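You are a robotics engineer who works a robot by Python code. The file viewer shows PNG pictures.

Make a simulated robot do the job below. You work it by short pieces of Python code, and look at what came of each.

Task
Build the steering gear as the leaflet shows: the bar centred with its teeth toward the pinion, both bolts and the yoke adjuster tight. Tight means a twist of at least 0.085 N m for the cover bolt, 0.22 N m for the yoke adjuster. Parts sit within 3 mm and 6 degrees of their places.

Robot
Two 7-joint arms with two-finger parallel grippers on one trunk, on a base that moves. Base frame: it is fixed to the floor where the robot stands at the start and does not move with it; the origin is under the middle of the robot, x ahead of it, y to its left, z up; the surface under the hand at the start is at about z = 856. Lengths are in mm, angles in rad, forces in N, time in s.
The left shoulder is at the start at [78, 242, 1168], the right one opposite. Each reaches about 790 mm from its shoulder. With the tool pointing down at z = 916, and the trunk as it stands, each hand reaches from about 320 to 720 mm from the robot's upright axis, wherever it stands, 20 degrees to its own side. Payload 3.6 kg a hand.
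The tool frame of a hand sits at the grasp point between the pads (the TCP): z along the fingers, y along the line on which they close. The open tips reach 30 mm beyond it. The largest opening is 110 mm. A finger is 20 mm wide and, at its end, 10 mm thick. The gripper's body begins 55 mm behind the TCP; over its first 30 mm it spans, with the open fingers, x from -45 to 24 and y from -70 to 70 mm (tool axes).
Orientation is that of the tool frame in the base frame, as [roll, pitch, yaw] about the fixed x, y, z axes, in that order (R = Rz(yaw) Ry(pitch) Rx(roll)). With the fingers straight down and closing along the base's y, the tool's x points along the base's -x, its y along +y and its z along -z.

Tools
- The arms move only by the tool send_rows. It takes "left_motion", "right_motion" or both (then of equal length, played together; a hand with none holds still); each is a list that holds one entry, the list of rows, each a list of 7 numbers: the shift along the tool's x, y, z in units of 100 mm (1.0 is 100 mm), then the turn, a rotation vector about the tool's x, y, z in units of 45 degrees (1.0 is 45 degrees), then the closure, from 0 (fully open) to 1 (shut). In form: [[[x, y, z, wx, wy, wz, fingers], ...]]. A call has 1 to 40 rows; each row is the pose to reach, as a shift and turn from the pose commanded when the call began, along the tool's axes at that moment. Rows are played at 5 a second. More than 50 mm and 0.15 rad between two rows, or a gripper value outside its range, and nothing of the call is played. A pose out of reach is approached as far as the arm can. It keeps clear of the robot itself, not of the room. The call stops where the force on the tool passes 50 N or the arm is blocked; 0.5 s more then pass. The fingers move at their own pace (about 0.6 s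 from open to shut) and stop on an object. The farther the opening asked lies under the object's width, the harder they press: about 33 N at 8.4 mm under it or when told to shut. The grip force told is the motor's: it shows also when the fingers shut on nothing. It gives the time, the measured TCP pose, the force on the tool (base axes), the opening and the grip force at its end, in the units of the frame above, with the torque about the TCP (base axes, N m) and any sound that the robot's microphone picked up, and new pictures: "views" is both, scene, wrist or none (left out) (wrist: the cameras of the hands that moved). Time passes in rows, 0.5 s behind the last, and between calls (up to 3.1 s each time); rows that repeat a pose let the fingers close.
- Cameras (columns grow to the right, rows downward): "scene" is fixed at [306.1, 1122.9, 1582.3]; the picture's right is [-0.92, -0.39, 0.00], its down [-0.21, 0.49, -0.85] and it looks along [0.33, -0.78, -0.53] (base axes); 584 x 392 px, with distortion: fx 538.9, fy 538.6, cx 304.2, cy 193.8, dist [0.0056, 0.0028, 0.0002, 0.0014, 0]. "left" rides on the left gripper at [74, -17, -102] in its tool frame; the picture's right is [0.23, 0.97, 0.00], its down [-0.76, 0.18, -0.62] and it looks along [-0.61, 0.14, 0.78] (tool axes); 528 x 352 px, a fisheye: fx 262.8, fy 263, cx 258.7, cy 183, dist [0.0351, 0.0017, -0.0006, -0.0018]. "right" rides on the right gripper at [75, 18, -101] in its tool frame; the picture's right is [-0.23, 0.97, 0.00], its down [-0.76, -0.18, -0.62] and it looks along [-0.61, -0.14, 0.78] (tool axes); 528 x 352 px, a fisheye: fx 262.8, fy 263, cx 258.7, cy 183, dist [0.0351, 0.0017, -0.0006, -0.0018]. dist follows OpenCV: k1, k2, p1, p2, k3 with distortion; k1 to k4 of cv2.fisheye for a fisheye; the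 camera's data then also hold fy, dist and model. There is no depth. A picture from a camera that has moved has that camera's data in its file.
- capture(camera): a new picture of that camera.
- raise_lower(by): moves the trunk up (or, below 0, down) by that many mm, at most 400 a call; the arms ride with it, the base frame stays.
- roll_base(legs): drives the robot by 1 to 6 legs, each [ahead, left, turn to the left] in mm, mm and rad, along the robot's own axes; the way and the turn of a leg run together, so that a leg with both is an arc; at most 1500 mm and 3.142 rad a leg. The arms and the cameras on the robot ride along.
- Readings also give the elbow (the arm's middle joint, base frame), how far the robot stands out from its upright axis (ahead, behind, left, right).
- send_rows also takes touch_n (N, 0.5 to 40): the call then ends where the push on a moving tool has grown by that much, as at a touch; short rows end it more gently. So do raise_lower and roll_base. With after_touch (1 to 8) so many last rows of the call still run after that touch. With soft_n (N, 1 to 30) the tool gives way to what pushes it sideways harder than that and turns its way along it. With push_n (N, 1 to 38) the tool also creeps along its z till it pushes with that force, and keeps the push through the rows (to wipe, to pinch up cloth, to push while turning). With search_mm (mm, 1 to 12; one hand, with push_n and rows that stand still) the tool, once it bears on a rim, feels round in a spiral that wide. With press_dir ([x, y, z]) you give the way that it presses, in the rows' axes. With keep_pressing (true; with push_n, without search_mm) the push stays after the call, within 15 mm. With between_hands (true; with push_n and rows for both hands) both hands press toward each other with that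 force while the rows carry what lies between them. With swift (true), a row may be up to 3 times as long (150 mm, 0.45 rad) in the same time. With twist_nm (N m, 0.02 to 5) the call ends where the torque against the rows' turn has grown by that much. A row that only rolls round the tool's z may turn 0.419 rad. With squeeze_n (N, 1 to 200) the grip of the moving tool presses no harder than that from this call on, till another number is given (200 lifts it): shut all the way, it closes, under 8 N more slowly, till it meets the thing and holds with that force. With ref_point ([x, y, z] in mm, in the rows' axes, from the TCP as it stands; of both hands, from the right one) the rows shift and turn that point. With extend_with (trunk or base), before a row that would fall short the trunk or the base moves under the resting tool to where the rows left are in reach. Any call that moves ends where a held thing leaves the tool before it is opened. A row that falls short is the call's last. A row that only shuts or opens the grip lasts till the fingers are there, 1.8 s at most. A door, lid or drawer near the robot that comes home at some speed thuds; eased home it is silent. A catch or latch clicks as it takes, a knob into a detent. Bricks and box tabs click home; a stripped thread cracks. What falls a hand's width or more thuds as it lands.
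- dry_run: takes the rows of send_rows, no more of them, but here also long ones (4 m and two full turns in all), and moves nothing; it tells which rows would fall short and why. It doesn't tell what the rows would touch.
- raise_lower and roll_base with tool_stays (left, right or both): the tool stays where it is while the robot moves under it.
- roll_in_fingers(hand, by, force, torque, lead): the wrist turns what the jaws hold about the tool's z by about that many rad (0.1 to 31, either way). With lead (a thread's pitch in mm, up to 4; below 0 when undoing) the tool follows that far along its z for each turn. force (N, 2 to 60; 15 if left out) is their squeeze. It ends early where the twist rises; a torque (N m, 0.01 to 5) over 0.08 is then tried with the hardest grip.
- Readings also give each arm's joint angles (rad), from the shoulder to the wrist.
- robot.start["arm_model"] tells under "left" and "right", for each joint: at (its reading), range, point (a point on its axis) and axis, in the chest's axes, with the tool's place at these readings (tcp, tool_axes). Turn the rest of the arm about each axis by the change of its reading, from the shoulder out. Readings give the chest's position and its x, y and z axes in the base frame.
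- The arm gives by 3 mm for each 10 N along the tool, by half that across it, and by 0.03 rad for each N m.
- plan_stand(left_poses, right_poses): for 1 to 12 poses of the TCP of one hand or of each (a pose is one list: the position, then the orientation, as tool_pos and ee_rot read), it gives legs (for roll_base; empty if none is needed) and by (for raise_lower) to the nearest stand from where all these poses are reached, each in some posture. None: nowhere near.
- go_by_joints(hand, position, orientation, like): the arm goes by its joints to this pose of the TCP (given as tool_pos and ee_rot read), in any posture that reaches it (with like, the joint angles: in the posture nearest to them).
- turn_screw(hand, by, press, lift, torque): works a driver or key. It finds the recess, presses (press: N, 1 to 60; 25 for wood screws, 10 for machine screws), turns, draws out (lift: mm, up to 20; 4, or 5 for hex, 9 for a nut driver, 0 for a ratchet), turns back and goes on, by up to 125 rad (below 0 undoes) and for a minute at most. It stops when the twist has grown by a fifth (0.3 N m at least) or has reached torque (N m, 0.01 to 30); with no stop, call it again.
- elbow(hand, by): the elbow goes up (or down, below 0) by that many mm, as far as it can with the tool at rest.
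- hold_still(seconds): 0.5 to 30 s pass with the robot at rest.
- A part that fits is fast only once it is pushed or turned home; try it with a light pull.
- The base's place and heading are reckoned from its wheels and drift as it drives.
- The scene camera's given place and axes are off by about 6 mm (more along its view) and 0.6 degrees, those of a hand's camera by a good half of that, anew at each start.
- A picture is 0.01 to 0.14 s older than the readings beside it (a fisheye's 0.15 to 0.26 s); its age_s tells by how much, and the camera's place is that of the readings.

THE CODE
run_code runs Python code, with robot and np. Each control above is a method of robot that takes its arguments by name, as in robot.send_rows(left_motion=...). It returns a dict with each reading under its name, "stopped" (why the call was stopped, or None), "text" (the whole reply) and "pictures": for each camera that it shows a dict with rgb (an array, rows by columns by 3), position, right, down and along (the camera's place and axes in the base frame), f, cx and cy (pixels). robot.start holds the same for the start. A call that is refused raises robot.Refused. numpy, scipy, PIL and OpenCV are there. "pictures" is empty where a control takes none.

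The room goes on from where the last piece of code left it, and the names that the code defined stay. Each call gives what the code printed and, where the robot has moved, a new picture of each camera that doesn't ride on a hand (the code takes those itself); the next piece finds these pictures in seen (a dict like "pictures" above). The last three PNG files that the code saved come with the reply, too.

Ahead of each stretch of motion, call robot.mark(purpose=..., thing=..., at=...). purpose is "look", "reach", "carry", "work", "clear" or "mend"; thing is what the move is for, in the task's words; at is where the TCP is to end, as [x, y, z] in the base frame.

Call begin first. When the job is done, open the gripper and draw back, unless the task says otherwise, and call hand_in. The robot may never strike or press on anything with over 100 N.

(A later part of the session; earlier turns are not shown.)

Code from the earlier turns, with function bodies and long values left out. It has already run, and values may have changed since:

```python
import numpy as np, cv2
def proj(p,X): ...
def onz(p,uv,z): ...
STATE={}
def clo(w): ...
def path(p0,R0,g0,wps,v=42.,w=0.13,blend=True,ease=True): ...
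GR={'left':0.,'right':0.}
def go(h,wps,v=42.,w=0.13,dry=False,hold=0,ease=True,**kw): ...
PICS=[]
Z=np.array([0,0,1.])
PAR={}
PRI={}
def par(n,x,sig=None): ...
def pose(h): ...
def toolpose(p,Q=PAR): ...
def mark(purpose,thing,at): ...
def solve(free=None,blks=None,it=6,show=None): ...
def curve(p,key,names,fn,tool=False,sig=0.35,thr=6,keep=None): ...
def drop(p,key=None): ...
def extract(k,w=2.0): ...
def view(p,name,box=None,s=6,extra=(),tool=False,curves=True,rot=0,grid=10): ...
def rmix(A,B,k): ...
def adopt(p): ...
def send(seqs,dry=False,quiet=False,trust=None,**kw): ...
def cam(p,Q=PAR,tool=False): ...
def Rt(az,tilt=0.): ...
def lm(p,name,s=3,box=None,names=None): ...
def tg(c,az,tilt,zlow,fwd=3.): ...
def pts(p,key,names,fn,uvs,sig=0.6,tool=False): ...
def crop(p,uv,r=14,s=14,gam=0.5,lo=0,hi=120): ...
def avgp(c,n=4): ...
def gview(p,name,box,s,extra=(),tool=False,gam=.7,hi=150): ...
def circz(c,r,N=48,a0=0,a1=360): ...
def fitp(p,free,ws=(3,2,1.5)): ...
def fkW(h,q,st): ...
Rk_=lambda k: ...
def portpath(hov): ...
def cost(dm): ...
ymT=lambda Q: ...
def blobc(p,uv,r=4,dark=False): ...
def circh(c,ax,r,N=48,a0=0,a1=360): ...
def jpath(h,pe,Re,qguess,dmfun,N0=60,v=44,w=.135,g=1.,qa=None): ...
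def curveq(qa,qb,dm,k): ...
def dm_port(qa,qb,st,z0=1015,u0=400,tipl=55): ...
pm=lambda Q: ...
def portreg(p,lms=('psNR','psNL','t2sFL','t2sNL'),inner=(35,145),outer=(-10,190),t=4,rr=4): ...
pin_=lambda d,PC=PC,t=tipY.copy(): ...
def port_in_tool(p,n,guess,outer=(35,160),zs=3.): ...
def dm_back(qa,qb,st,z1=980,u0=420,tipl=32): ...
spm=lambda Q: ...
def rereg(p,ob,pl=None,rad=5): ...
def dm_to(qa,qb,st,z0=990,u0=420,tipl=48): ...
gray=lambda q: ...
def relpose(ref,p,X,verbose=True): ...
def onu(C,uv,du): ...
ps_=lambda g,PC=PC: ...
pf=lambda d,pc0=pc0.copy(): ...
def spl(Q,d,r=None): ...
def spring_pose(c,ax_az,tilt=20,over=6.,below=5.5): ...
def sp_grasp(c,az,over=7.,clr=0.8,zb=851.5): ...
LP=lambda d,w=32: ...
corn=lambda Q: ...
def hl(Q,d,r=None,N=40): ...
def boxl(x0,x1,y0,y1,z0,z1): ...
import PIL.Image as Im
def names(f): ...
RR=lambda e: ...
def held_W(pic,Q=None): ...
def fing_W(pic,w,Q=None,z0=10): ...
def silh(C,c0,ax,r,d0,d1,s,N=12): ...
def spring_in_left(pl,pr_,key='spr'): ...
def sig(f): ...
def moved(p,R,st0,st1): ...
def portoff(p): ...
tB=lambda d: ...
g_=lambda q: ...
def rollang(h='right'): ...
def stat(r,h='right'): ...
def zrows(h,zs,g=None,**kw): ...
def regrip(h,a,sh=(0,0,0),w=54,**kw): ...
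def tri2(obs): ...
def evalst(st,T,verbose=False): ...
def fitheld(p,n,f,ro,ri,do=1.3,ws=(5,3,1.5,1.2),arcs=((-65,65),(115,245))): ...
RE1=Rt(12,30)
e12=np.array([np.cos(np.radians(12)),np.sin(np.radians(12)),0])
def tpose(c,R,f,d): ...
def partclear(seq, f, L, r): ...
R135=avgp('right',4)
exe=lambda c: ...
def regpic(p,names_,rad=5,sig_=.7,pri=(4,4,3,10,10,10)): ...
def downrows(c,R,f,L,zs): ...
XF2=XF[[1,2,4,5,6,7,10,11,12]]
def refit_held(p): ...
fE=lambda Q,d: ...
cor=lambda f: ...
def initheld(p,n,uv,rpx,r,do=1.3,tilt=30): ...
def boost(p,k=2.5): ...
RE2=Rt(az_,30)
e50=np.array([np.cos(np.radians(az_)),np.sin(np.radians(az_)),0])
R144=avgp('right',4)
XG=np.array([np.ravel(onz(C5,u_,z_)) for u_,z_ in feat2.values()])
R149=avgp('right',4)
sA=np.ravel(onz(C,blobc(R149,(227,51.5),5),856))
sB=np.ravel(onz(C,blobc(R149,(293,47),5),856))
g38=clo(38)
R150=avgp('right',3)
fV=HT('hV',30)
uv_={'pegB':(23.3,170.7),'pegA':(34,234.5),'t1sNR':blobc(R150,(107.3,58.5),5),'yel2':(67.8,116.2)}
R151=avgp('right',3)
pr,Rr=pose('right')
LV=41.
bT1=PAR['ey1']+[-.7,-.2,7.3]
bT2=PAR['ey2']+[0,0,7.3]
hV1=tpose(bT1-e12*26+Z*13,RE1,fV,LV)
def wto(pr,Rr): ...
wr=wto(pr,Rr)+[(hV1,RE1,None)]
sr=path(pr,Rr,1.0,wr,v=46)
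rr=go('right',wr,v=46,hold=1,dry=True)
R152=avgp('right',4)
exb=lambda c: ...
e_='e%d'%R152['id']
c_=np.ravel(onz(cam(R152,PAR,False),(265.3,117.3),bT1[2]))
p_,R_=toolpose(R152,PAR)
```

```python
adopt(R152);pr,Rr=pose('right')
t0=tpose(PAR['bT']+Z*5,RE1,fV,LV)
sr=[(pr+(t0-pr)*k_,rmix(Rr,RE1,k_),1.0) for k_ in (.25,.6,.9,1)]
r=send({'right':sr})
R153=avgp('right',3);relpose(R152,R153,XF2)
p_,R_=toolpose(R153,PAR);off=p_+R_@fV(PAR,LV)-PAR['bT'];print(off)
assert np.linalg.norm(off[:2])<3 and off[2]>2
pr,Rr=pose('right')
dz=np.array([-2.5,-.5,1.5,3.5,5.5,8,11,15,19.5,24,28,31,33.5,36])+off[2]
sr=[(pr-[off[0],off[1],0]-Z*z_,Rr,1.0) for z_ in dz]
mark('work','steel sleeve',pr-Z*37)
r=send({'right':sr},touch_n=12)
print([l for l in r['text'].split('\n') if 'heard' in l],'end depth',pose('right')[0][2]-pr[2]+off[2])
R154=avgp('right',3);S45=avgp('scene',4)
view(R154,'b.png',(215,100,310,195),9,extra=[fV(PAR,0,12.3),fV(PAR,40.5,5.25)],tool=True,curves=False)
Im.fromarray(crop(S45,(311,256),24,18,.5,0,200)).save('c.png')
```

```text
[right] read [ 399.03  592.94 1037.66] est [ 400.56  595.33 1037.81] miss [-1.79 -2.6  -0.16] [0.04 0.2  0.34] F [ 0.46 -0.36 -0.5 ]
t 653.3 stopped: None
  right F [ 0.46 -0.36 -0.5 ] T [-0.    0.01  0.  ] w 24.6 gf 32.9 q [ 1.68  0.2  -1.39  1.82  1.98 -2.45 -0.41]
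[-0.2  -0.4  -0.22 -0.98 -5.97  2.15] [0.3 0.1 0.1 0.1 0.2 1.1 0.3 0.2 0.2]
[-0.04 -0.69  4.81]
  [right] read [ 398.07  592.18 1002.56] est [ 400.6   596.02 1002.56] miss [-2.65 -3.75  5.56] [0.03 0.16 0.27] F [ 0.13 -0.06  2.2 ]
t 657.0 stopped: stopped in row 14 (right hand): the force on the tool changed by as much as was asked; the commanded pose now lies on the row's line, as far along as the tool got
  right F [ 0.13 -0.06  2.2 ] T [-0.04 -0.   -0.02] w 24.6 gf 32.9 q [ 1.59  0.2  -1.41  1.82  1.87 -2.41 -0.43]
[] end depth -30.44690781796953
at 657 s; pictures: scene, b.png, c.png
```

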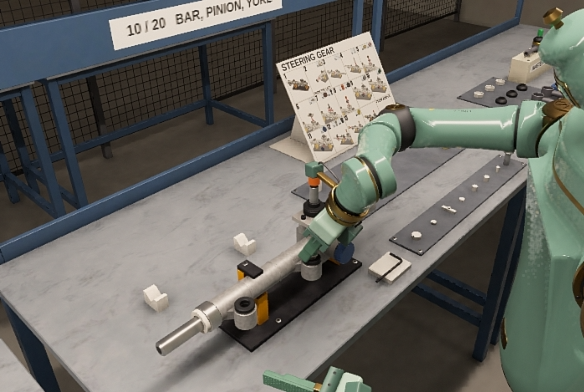

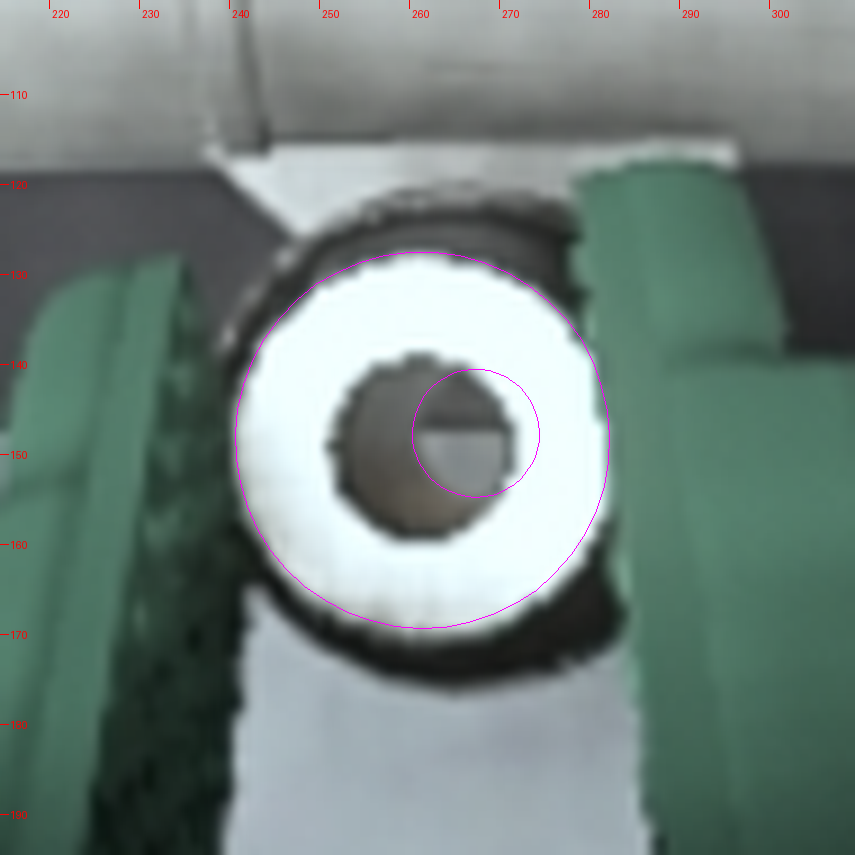

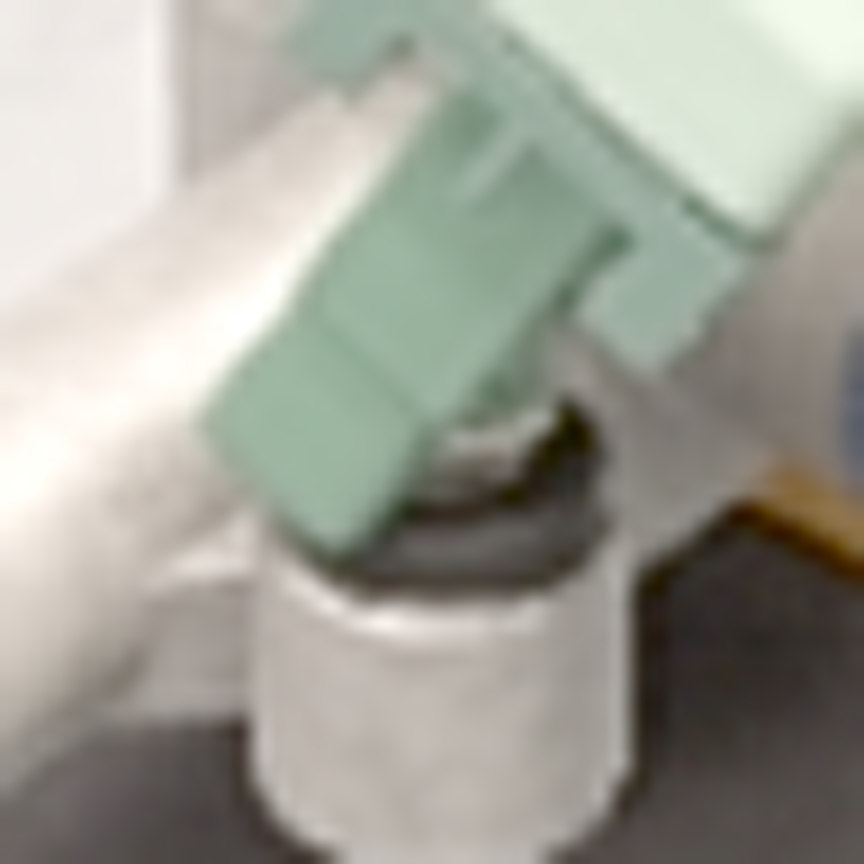

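```python
def release_press(wo,wc,up,zs,touch=29):
    pr,Rr=pose('right');go_=clo(wo);gc=clo(wc)
    ups=np.linspace(0,up,int(np.ceil(up/4.6))+1)[1:]
    sr=[(pr+Z*.8,Rr,GR['right']),(pr+Z*.8,Rr,go_)]+[(pr+Z*max(z_,1),Rr,go_) for z_ in ups]+[(pr+Z*up,Rr,gc)]+[(pr+Z*z_,Rr,gc) for z_ in zs]
    r=send({'right':sr},touch_n=touch)
    print([l for l in r['text'].split('\n') if 'heard' in l],pose('right')[0]-pr);return r
r=release_press(33,12,13.5,[10,7.5,5,2.5,0,-2.5,-5,-7.5,-10,-12.5,-15])
R155=avgp('right',3);S46=avgp('scene',4)
view(R155,'b.png',(215,100,310,195),9,curves=False)
Im.fromarray(crop(S46,(311,256),24,18,.5,0,200)).save('c.png')
```

```text
[right] read [ 399.65  592.29 1005.56] est [ 400.6   596.02 1005.56] miss [-1.07 -3.67 18.01] [ 0.58 -0.32  0.25] F [ 0.13 -0.06  4.7 ]
t 661.4 stopped: stopped in row 16 (right hand): the force on the tool changed by as much as was asked; the commanded pose now lies on the row's line, as far along as the tool got
  right F [ 0.13 -0.06  4.7 ] T [-0.03 -0.06  0.03] w 12.2 gf 0.0 q [ 1.6   0.2  -1.41  1.83  1.86 -2.4  -0.44]
[] [0. 0. 3.]
at 661 s; pictures: scene, b.png, c.png
```

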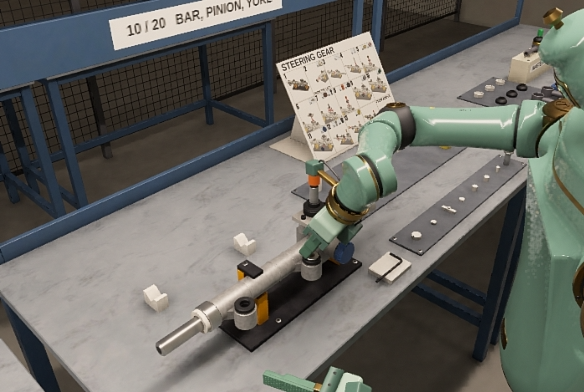

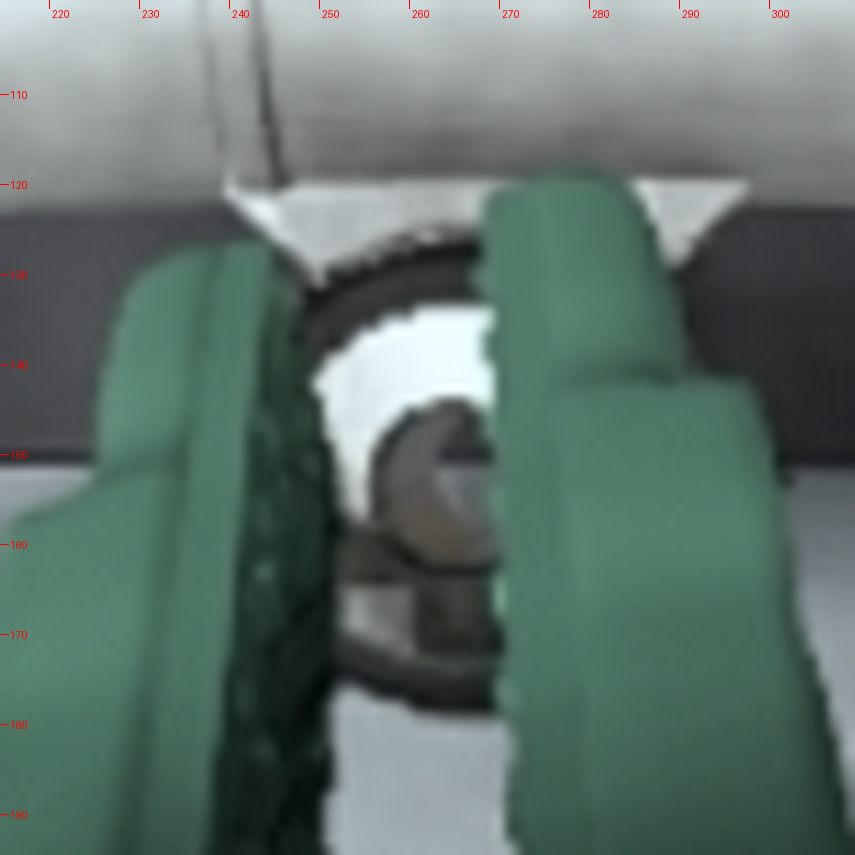

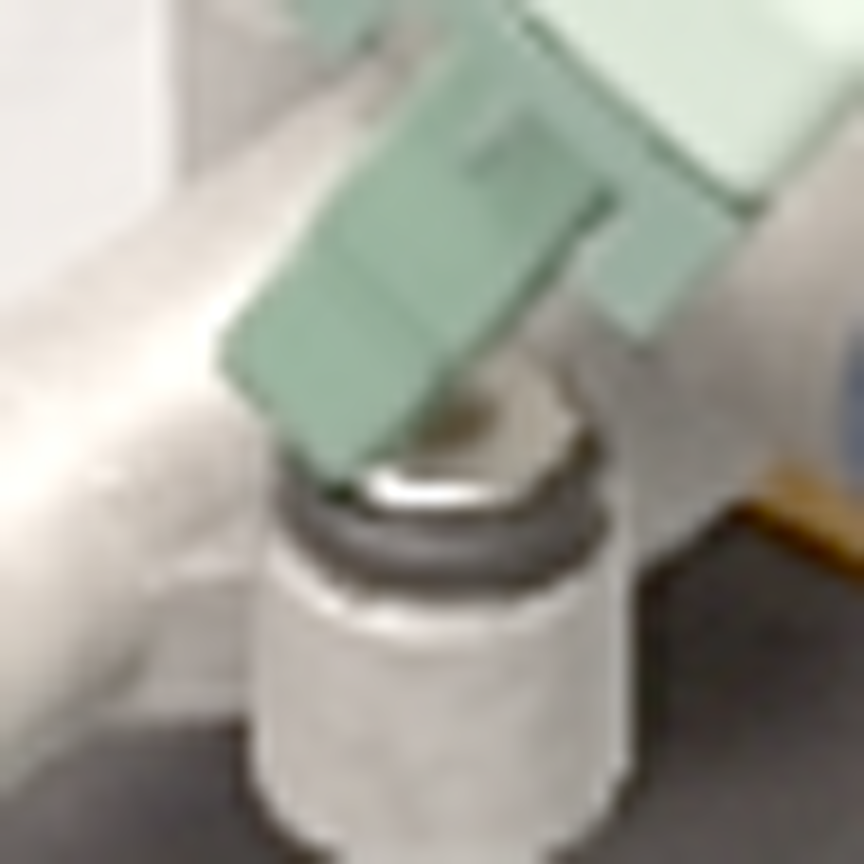

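```python
pr,Rr=pose('right')
gs2,Rs2=tg(PAR['sv2'],-80,30,888.5,2.5);hs2=gs2+Z*42
wr=[(pr+Z*22+[-10,-8,0],Rr,clo(18)),(np.array([380,510,1042.]),Rt(5,18),clo(30)),(np.array([448,380,1035.]),Rt(-8,8),g38),(np.array([500,190,1015.]),Rt(-35,5),g38),(np.array([462,0,995.]),Rt(-62,15),g38),(hs2,Rs2,g38)]
sr=path(pr,Rr,GR['right'],wr,v=48);print(len(sr),partclear(sr,fE,0,10))
rr=go('right',wr+[(gs2,Rs2,g38)],v=48,dry=True)
assert 'every row' in rr['text']
mark('reach','steel sleeve',gs2)
r=go('right',wr,v=48,hold=1)
R156=avgp('right',4)
lm(R156,'a.png',2,names=['t1sNR','t1sFR','yel2','pegB','pegA'])
view(R156,'b.png',(215,55,315,185),8,extra=[circz(PAR['sv2'],12.3),circz(sA,3),circz(sB,3)],curves=False)
```

```text
20 [(25, 7), (35, 4), (43, 4), (31, 7), (25, 7), (35, 3), (41, 2), (44, 2), (71, 2), (109, 2), (149, 2), (188, 2), (220, 2), (257, 2), (295, 2), (328, 2), (362, 2), (399, 2), (427, 2), (441, 2)]
every row is in reach
  [right] read [ 387.63 -173.71  959.2 ] est [ 386.36 -170.74  960.6 ] miss [ 1.67 -4.31 -2.  ] [-0.04  0.46  0.17] F [0.6  0.12 0.1 ]
t 666.0 stopped: None
  right F [0.6  0.12 0.1 ] T [ 0.01  0.01 -0.04] w 38.2 gf 0.0 q [ 1.62  2.38 -1.69  2.09  1.54 -1.7  -0.89]
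at 666 s; pictures: scene, a.png, b.png
```

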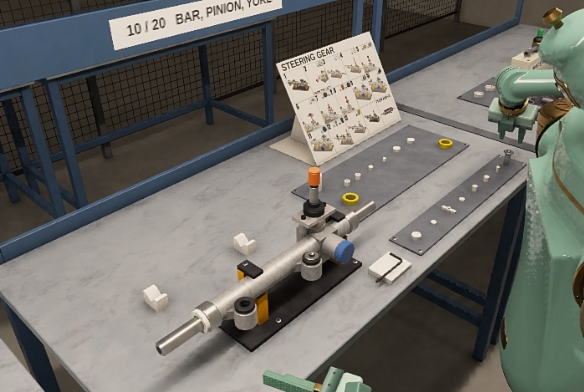

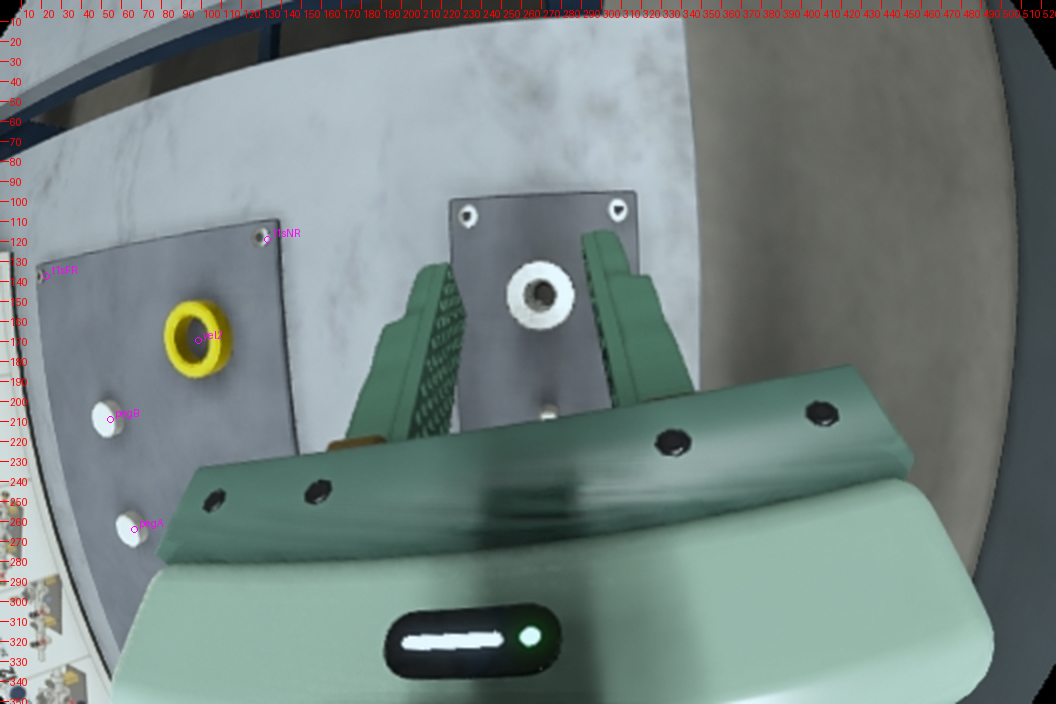

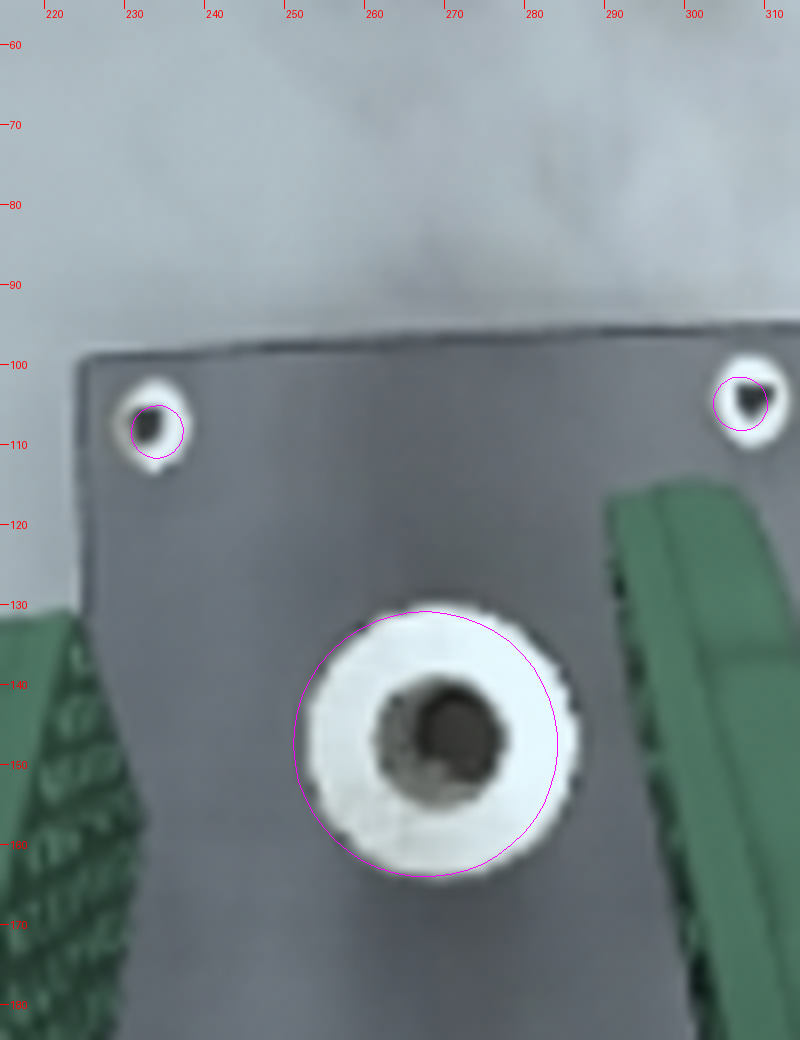

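```python
e_='e%d'%R156['id'];PRI[e_][1][:]=[4,4,4,8,8,8]
uv_={'pegB':(51.7,209.3),'pegA':(63.8,264.5),'t1sNR':blobc(R156,(130.7,118.2),5),'yel2':(96.5,169)}
pts(R156,'reg',[],lambda Q,ns=list(uv_):[Q[n_][:3] for n_ in ns],list(uv_.values()),1.)
pts(R156,'scr',[],lambda Q:[sA,sB],[(233.4,107.6),(308.4,104.5)],.3)
pts(R156,'sv',['sv2'],lambda Q:[Q['sv2']],[(269.6,147.2)],.2);solve([e_]);print(PAR[e_])
adopt(R156)
gs2,Rs2=tg(PAR['sv2']-Z*.6,-80,30,888.2,2.0)
pr,Rr=pose('right')
sr=path(pr,Rr,GR['right'],[(gs2+Z*18,Rs2,g38),(gs2,Rs2,g38)],v=14);sr+=[sr[-1]]
r=send({'right':sr})
R157=avgp('right',3)
for k in ('ho','hi','hb'): drop(R152,k)
PAR['hV'][:]=np.r_[Rs2.T@(PAR['sv2']-Z*.6-gs2),0,0];PRI['hV'][0][:]=PAR['hV'];PRI['hV'][1][:]=[3,3,3,.01,.01]
def fitsleeve(p,bottom=False,ws=(4,2,1.5)):
    curve(p,'ho',['hV'],lambda Q,C:fV(Q,0,12.31,40),tool=True)
    curve(p,'hi',['hV'],lambda Q,C:fV(Q,0,6.12,30),tool=True)
    ks=['ho','hi']
    if bottom: curve(p,'hb',['hV'],lambda Q,C:fV(Q,40.5,5.25,16,-185,-10),tool=True,thr=3);ks.append('hb');PRI['hV'][1][3:]=60
    for w_ in ws:
        for k in ks: extract((p['id'],k),w_)
        solve(['hV'])
    print(PAR['hV'],cor(fV))
fitsleeve(R157)
view(R157,'a.png',(225,110,300,185),10,tool=True)
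```

```text
[ 2.32  0.12 -2.57  2.64 14.55  1.91]
  [right] read [ 386.19 -173.58  919.5 ] est [ 385.94 -170.32  918.97] miss [ 0.17 -3.63  0.6 ] [-0.1  -0.71  0.15] F [ 0.05 -1.26 -0.3 ]
t 667.7 stopped: None
  right F [ 0.05 -1.26 -0.3 ] T [0.02 0.03 0.  ] w 38.2 gf 0.0 q [ 1.67  2.37 -1.83  2.09  1.4  -1.61 -0.87]
[-4.22  0.37 25.74 -0.    0.  ] [-2.72  6.84]
at 668 s; pictures: scene, a.png
```

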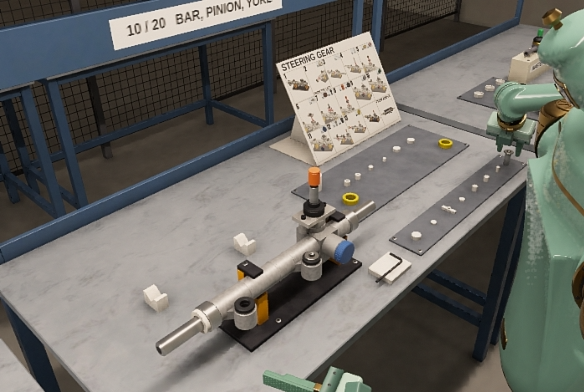

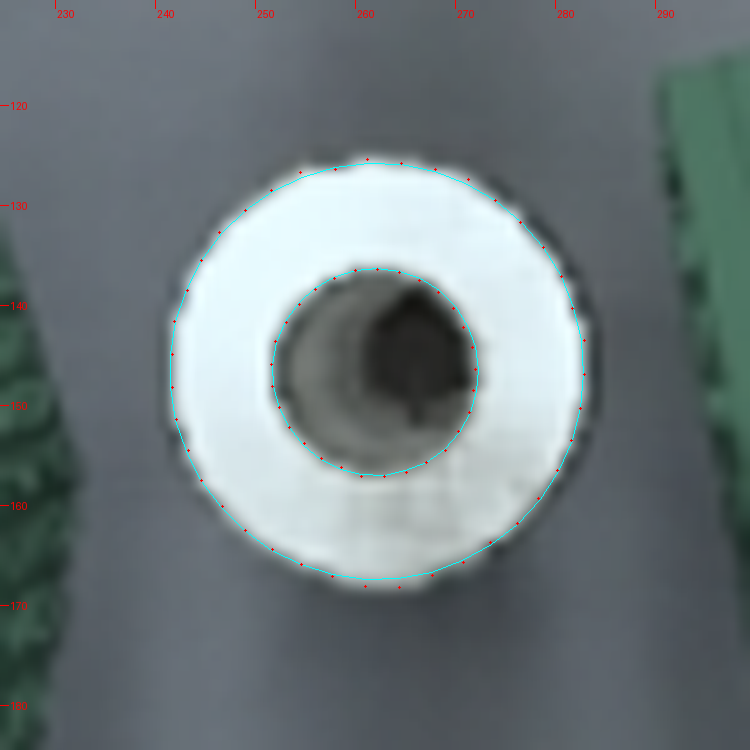

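```python
pr,Rr=pose('right');pg=pr+Rr@[0,.4,0]-Z*.5
r=send({'right':[(pg,Rr,g38),(pg,Rr,1.0)]})
assert 23<STATE['right_width']<26
pr,Rr=pose('right')
hV2=tpose(bT2-e50*26+Z*13,RE2,fV,LV)-[4,3.5,-2]
wr=wto(pr,Rr);wr[1]=(np.array([462,0,1003.]),Rt(-62,15),None);wr[-1]=(np.array([381,510,1070.]),Rt(12,17),None)
wr+=[(np.array([362,630,1066.]),Rt(35,26),None),(hV2,RE2,None)]
sr=path(pr,Rr,1.0,wr,v=46);print(partclear(sr,fV,LV,11))
rr=go('right',wr,v=46,hold=1,dry=True)
assert 'every row' in rr['text']
mark('carry','steel sleeve',tpose(bT2,RE2,fV,3))
r=go('right',wr,v=46,hold=1)
R158=avgp('right',4)
lm(R158,'a.png',2,names=['psNL','eye2','csL'])
gview(R158,'b.png',(220,75,305,180),9,extra=exb(bT2),gam=.7,hi=230)
```

```text
[right] read [ 385.85 -174.05  919.1 ] est [ 385.57 -170.76  918.53] miss [ 0.18 -3.66  0.64] [-0.15 -0.52  0.04] F [-0.98  0.06  0.5 ]
t 668.4 stopped: None
  right F [-0.98  0.06  0.5 ] T [-0.05 -0.01  0.  ] w 24.5 gf 32.7 q [ 1.67  2.37 -1.83  2.08  1.4  -1.61 -0.87]
[(440, 2), (416, 2), (380, 2), (345, 2), (313, 2), (280, 2), (244, 2), (211, 2), (169, 2), (128, 2), (88, 2), (53, 2), (33, 2), (38, 2), (38, 3), (29, 5), (39, 4), (32, 4), (43, 4), (43, 8), (54, 8), (37, 6), (33, 6), (25, 9)]
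every row is in reach
  [right] read [ 375.49  728.89 1049.52] est [ 377.89  730.12 1049.16] miss [-3.48 -1.65  0.52] [ 0.19 -0.37  0.09] F [-0.4  -0.36 -0.7 ]
t 673.9 stopped: None
  right F [-0.4  -0.36 -0.7 ] T [-0.02 -0.03 -0.01] w 24.5 gf 32.4 q [ 1.44 -0.14 -1.04  1.4   1.44 -2.16 -1.52]
at 674 s; pictures: scene, a.png, b.png
```

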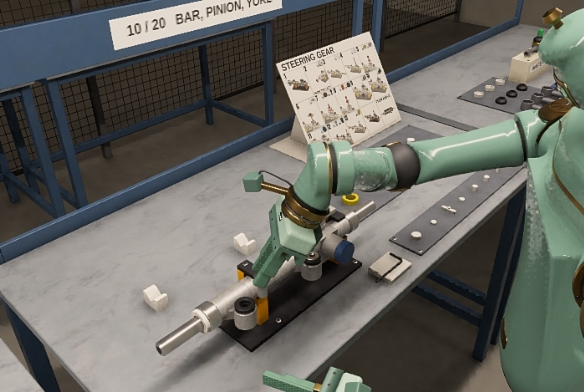

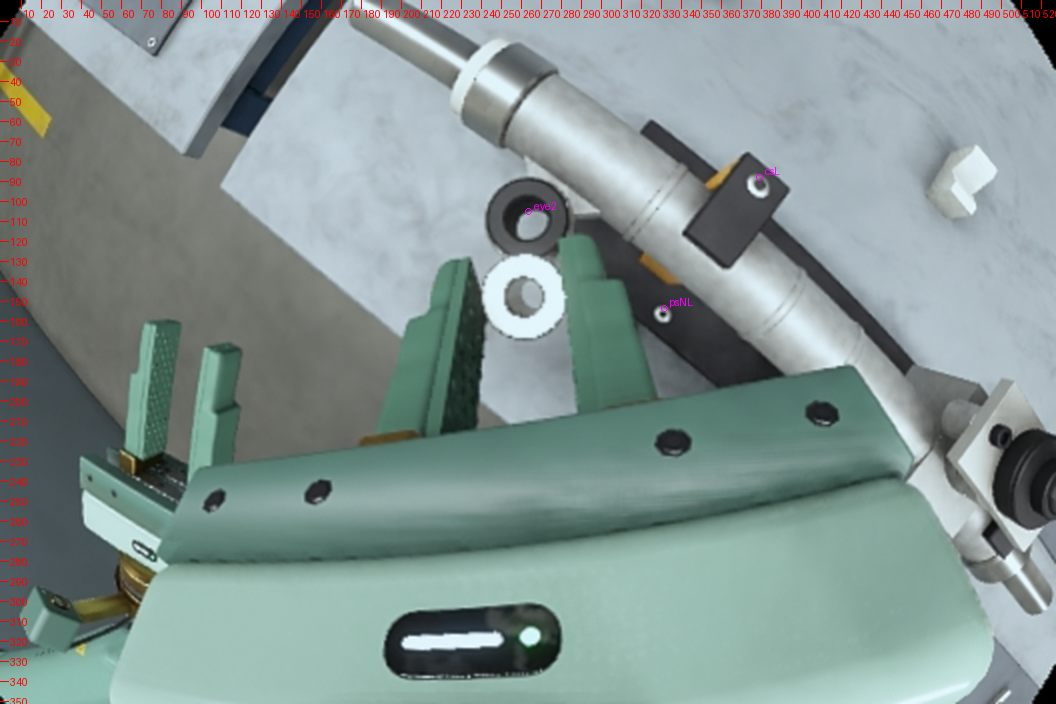

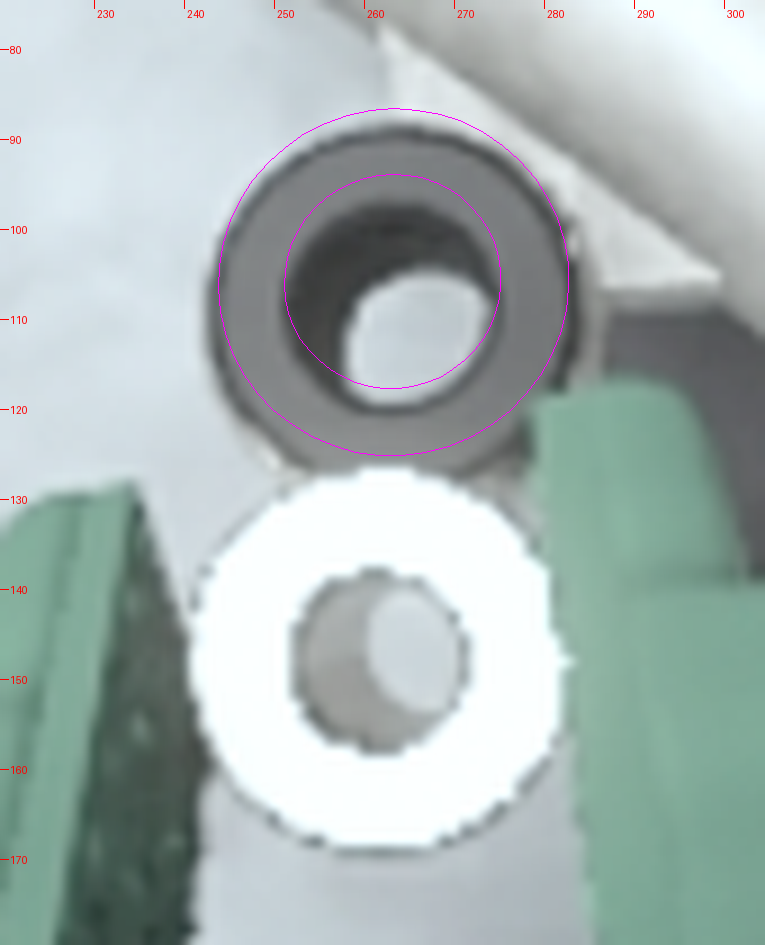

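```python
PAR['e%d'%R158['id']][:3]=[2,1.5,-1];relpose(R144,R158,XG)
c_=np.ravel(onz(cam(R158,PAR,False),(263,108.8),bT2[2]));par('bTb',c_,[1.5,1.5,.3])
curve(R158,'bi',['bTb'],lambda Q,C:circz(Q['bTb'],9.69,30),thr=3)
fitp(R158,['bTb'],ws=(1.5,1.2));print(PAR['bTb']-bT2)
drop(R157);PRI['hV'][0][:]=PAR['hV'];PRI['hV'][1][:]=[1,1,1,60,60];fitsleeve(R158,True,ws=(2,1.5))
view(R158,'a.png',(235,85,295,178),10)
p_,R_=toolpose(R158,PAR);o_=p_+R_@fV(PAR,LV)-PAR['bTb'];print(o_,R_@(fV(PAR,1)-fV(PAR,0)))
assert np.linalg.norm(PAR['bTb']-bT2)<2 and 8<o_[2]<20
adopt(R158);pr,Rr=pose('right')
t0=tpose(PAR['bTb']+Z*5,RE2,fV,LV)
sr=[(pr+(t0-pr)*k_,rmix(Rr,RE2,k_),1.0) for k_ in (.25,.6,.9,1)]
r=send({'right':sr})
R159=avgp('right',3);PAR['e%d'%R159['id']][:3]=t0-pose('right')[0];relpose(R158,R159,XG[[0,1,3,4,5,7,8,9,10]])
p_,R_=toolpose(R159,PAR);off=p_+R_@fV(PAR,LV)-PAR['bTb'];print(off)
view(R159,'b.png',(215,100,310,195),9,extra=[circz(PAR['bTb'],17)],curves=False)
```

```text
[ 1.68  2.59 -3.69 -3.93 -5.57  2.7 ] [0.2 0.2 0.3 0.1 0.1 0.  0.3 0.5 0.2 0.1 0.2]
{'bTb': array([405.68, 760.98, 968.58])}
[-0.16  0.1  -0.02]
[-4.65 -0.06 25.26  0.82  0.01] [-2.11  7.04]
[-20.07 -21.72  11.74] [ 0.01 -0.   -1.  ]
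  (resynced)
  [right] read [ 396.62  752.07 1044.06] est [ 396.62  752.07 1044.06] miss [-3.68 -2.13  5.29] [ 0.31  0.19 -0.07] F [ 0.81 -0.44 -0.1 ]
t 675.1 stopped: None
  right F [ 0.81 -0.44 -0.1 ] T [-0.02 -0.02 -0.02] w 24.5 gf 32.8 q [ 1.46 -0.19 -1.03  1.23  1.35 -2.02 -1.69]
[ 4.27  1.73 -6.5  -6.63 -6.14  1.19] [0.2 0.8 0.5 0.2 0.4 0.5 0.4 0.3 1.9]
[ 0.83 -0.61  3.79]
at 675 s; pictures: scene, a.png, b.png
```

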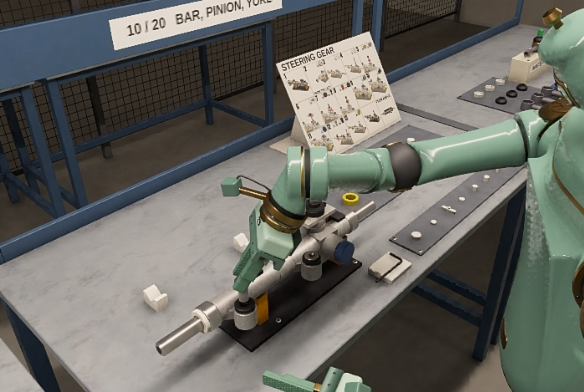

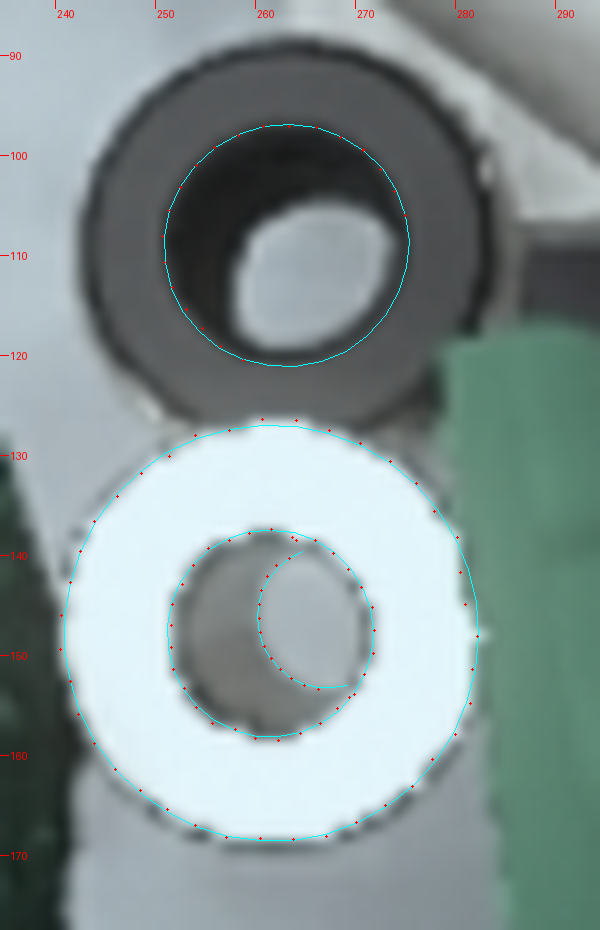

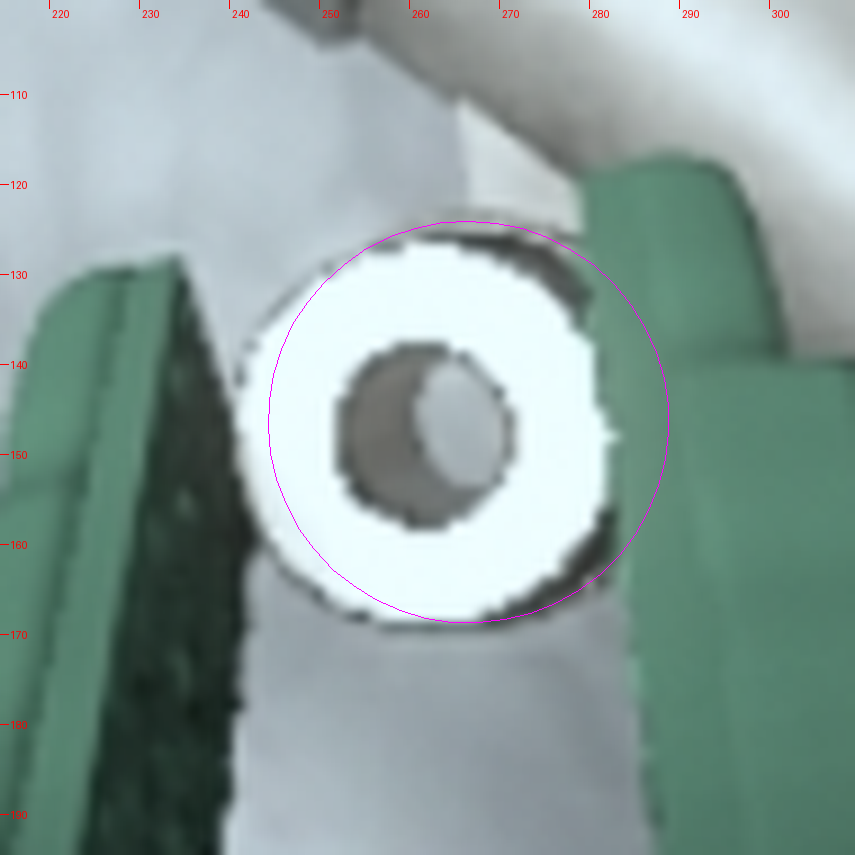

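```python
pr,Rr=pose('right')
dz=np.array([-2.5,-.5,1.5,3.5,5.5,8,11,15,19.5,24,28,31,33.5,36,38.5])+4.5
sr=[(pr+[-1.1,.15,0]-Z*z_,Rr,1.0) for z_ in dz]
mark('work','steel sleeve',pr-Z*37)
r=send({'right':sr},touch_n=12)
print([l for l in r['text'].split('\n') if 'heard' in l],'end depth',pose('right')[0][2]-pr[2]+4.5)
R160=avgp('right',3);S47=avgp('scene',4)
view(R160,'b.png',(215,100,310,195),9,extra=[fV(PAR,0,12.3),fV(PAR,40.5,5.25)],tool=True,curves=False)
Im.fromarray(crop(S47,(246,300),24,18,.5,0,200)).save('c.png')
```

```text
[right] read [ 395.78  751.81 1003.06] est [ 395.52  752.22 1001.06] miss [ 0.25 -0.42  2.  ] [ 0.29 -0.19  0.09] F [0.48 3.82 4.7 ]
t 678.3 stopped: None
  right F [0.48 3.82 4.7 ] T [ 0.13 -0.03  0.02] w 24.5 gf 33.1 q [ 1.39 -0.17 -1.07  1.25  1.26 -1.93 -1.71]
[] end depth -38.5
at 678 s; pictures: scene, b.png, c.png
```

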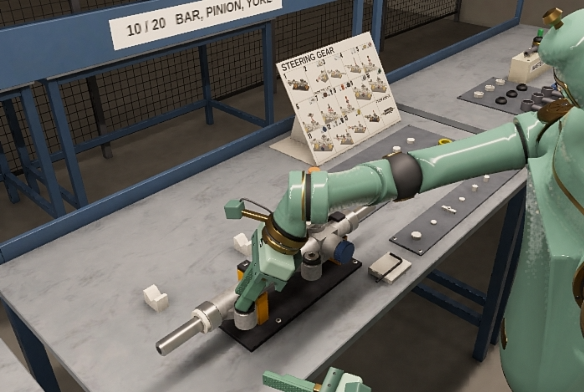

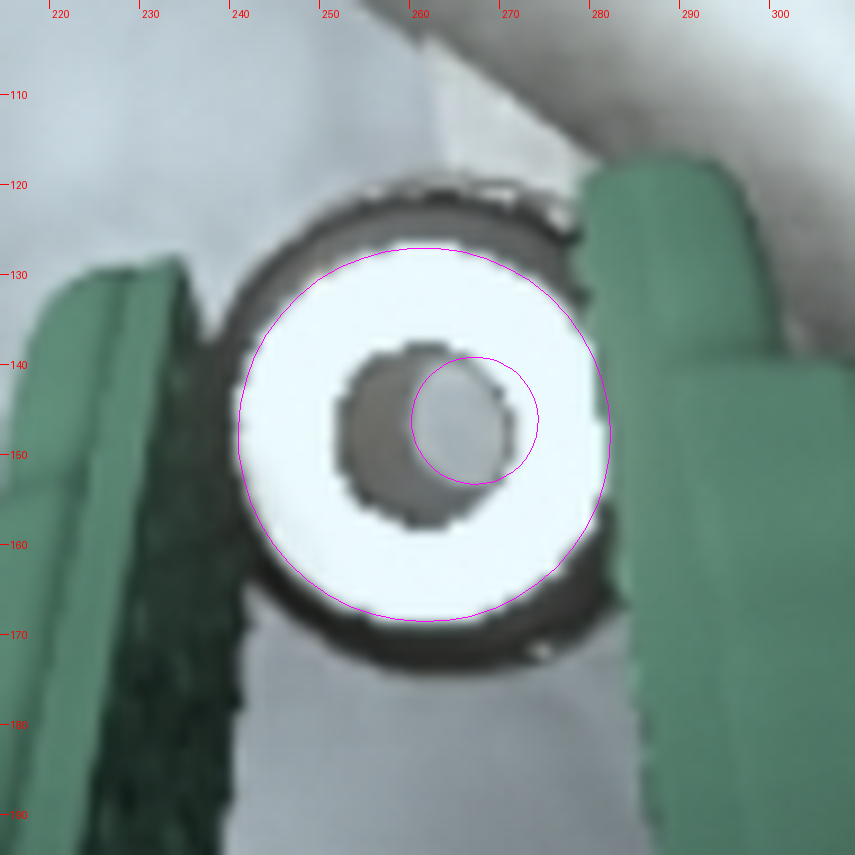

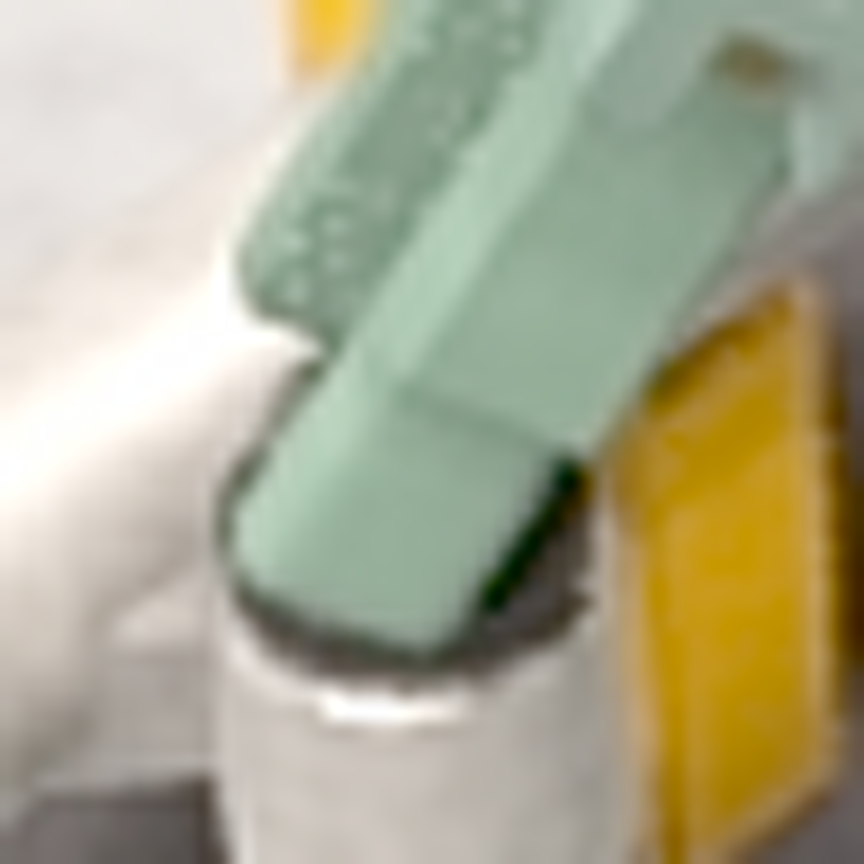

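```python
r=release_press(33,12,14.5,[11,8.5,6,3.5,1,-1.5,-4,-6.5,-9,-11,-13,-15,-17,-19],touch=35)
R161=avgp('right',3);S48=avgp('scene',4)
view(R161,'b.png',(215,100,310,195),9,curves=False)
Im.fromarray(np.hstack([crop(S48,(246,305),22,16,.5,0,200),crop(S48,(311,259),22,16,.5,0,200)])).save('c.png')
```

```text
[right] read [ 395.76  750.28 1005.26] est [ 395.52  752.22 1005.26] miss [ 0.18 -1.91 23.2 ] [ 0.49 -0.57  0.11] F [-2.01  0.52  4.2 ]
t 683.4 stopped: stopped in row 19 (right hand): the force on the tool changed by as much as was asked; the commanded pose now lies on the row's line, as far along as the tool got
  right F [-2.01  0.52  4.2 ] T [ 0.03 -0.02 -0.02] w 12.1 gf 0.1 q [ 1.4  -0.17 -1.08  1.25  1.26 -1.93 -1.71]
[] [0.  0.  4.2]
at 683 s; pictures: scene, b.png, c.png
```

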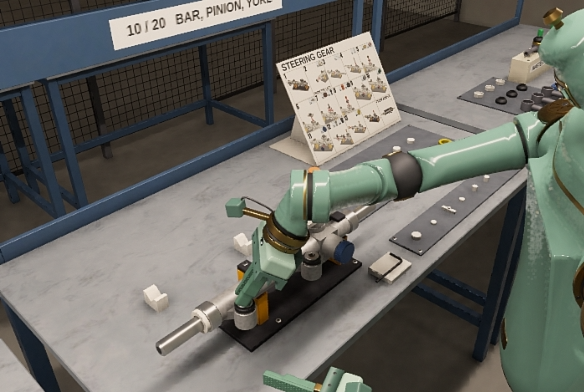

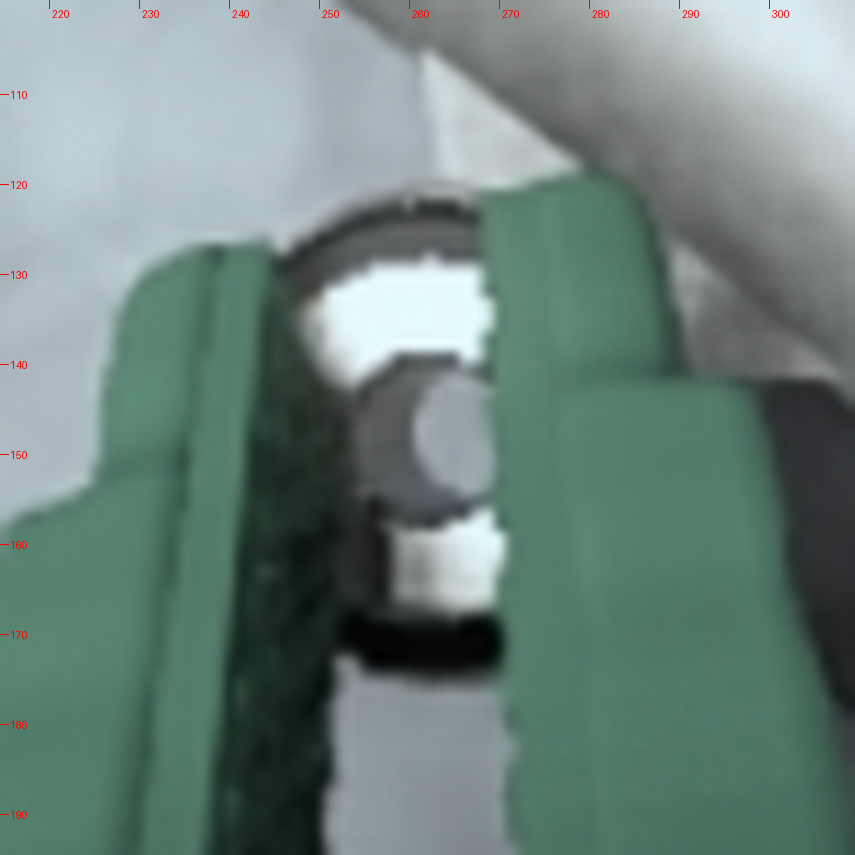

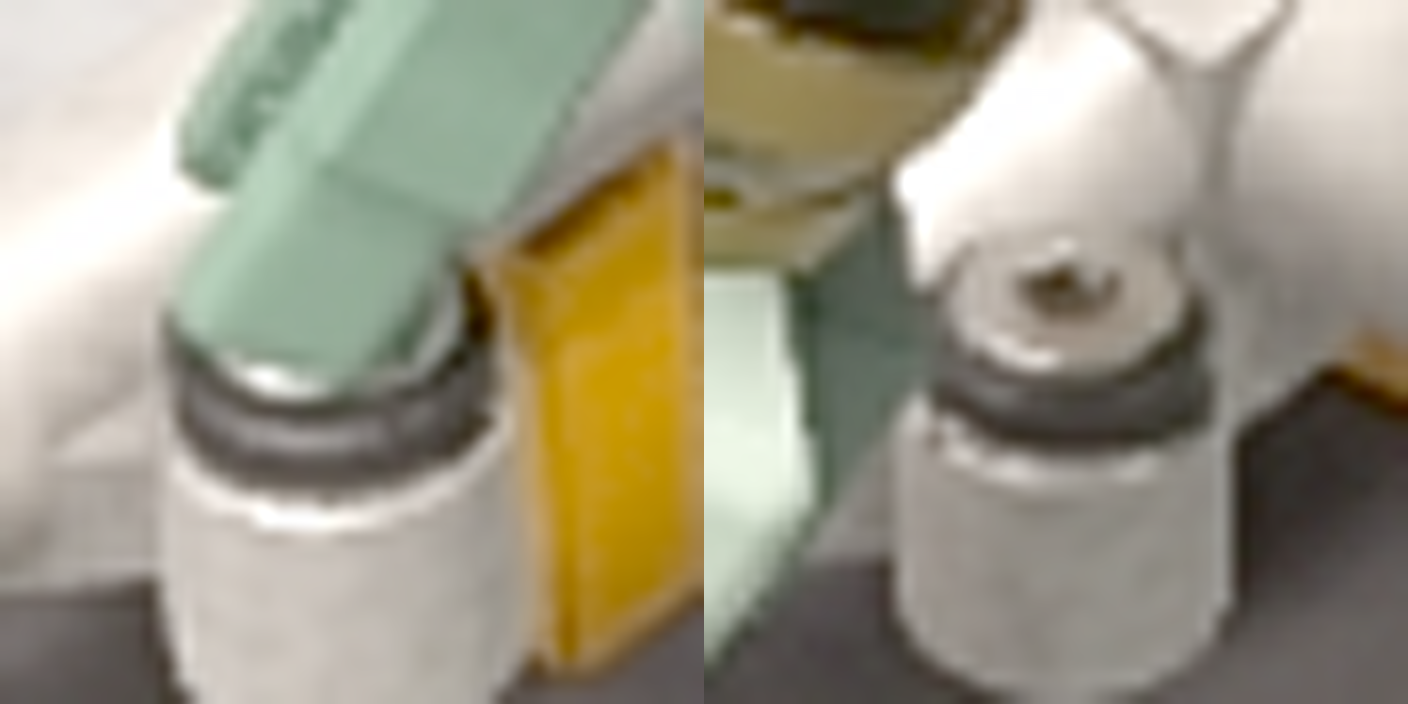

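```python
cands=[]
for p in PICS:
    if p['cam']=='scene': continue
    try: C=cam(p,PAR,False)
    except Exception: continue
    for nm,X in (('last',np.array([805,-130,900.])),('13',np.array([805,-30,900.]))):
        d_=X-C['position'];zc=d_@C['R'][:,2]
        if zc<=0: continue
        uv=proj(C,X)[0]
        if 35<uv[0]<495 and 25<uv[1]<215: cands.append((nm,round(float(np.linalg.norm(d_))),p['id'],p['cam'],uv.round().tolist()))
for nm in('last','13'): print(sorted([c for c in cands if c[0]==nm],key=lambda c:c[1])[:25:2])
```

```text
[('last', 194, 279, 'right', [103.0, 26.0]), ('last', 197, 5, 'right', [258.0, 96.0]), ('last', 291, 6, 'right', [66.0, 135.0]), ('last', 417, 9, 'left', [133.0, 203.0]), ('last', 586, 2, 'right', [161.0, 193.0]), ('last', 751, 166, 'left', [132.0, 48.0]), ('last', 751, 172, 'left', [132.0, 48.0]), ('last', 751, 274, 'left', [132.0, 48.0]), ('last', 839, 468, 'left', [484.0, 138.0]), ('last', 839, 470, 'left', [484.0, 138.0]), ('last', 841, 460, 'left', [483.0, 139.0]), ('last', 841, 462, 'left', [483.0, 139.0]), ('last', 843, 444, 'left', [482.0, 138.0])]
[('13', 214, 5, 'right', [388.0, 75.0]), ('13', 275, 277, 'right', [59.0, 117.0]), ('13', 446, 8, 'right', [430.0, 46.0]), ('13', 567, 2, 'right', [206.0, 199.0]), ('13', 676, 275, 'left', [106.0, 60.0]), ('13', 678, 166, 'left', [107.0, 59.0]), ('13', 678, 172, 'left', [107.0, 59.0]), ('13', 764, 332, 'right', [495.0, 41.0]), ('13', 764, 467, 'left', [462.0, 128.0]), ('13', 764, 469, 'left', [462.0, 128.0]), ('13', 766, 331, 'right', [494.0, 39.0]), ('13', 766, 460, 'left', [461.0, 128.0]), ('13', 766, 462, 'left', [461.0, 128.0])]
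at 683 s; pictures: none, as the robot has not moved
```

```python
p=PICS[5];I_=p['rgb']
Im.fromarray(cv2.resize(I_[::-1,::-1],None,fx=2.4,fy=2.4,interpolation=cv2.INTER_CUBIC)).save('a.png')
Im.fromarray(cv2.resize(I_[20:190,170:450][::-1,::-1],None,fx=5,fy=5,interpolation=cv2.INTER_CUBIC)).save('b.png')
```

```text
at 683 s; pictures: a.png, b.png
```

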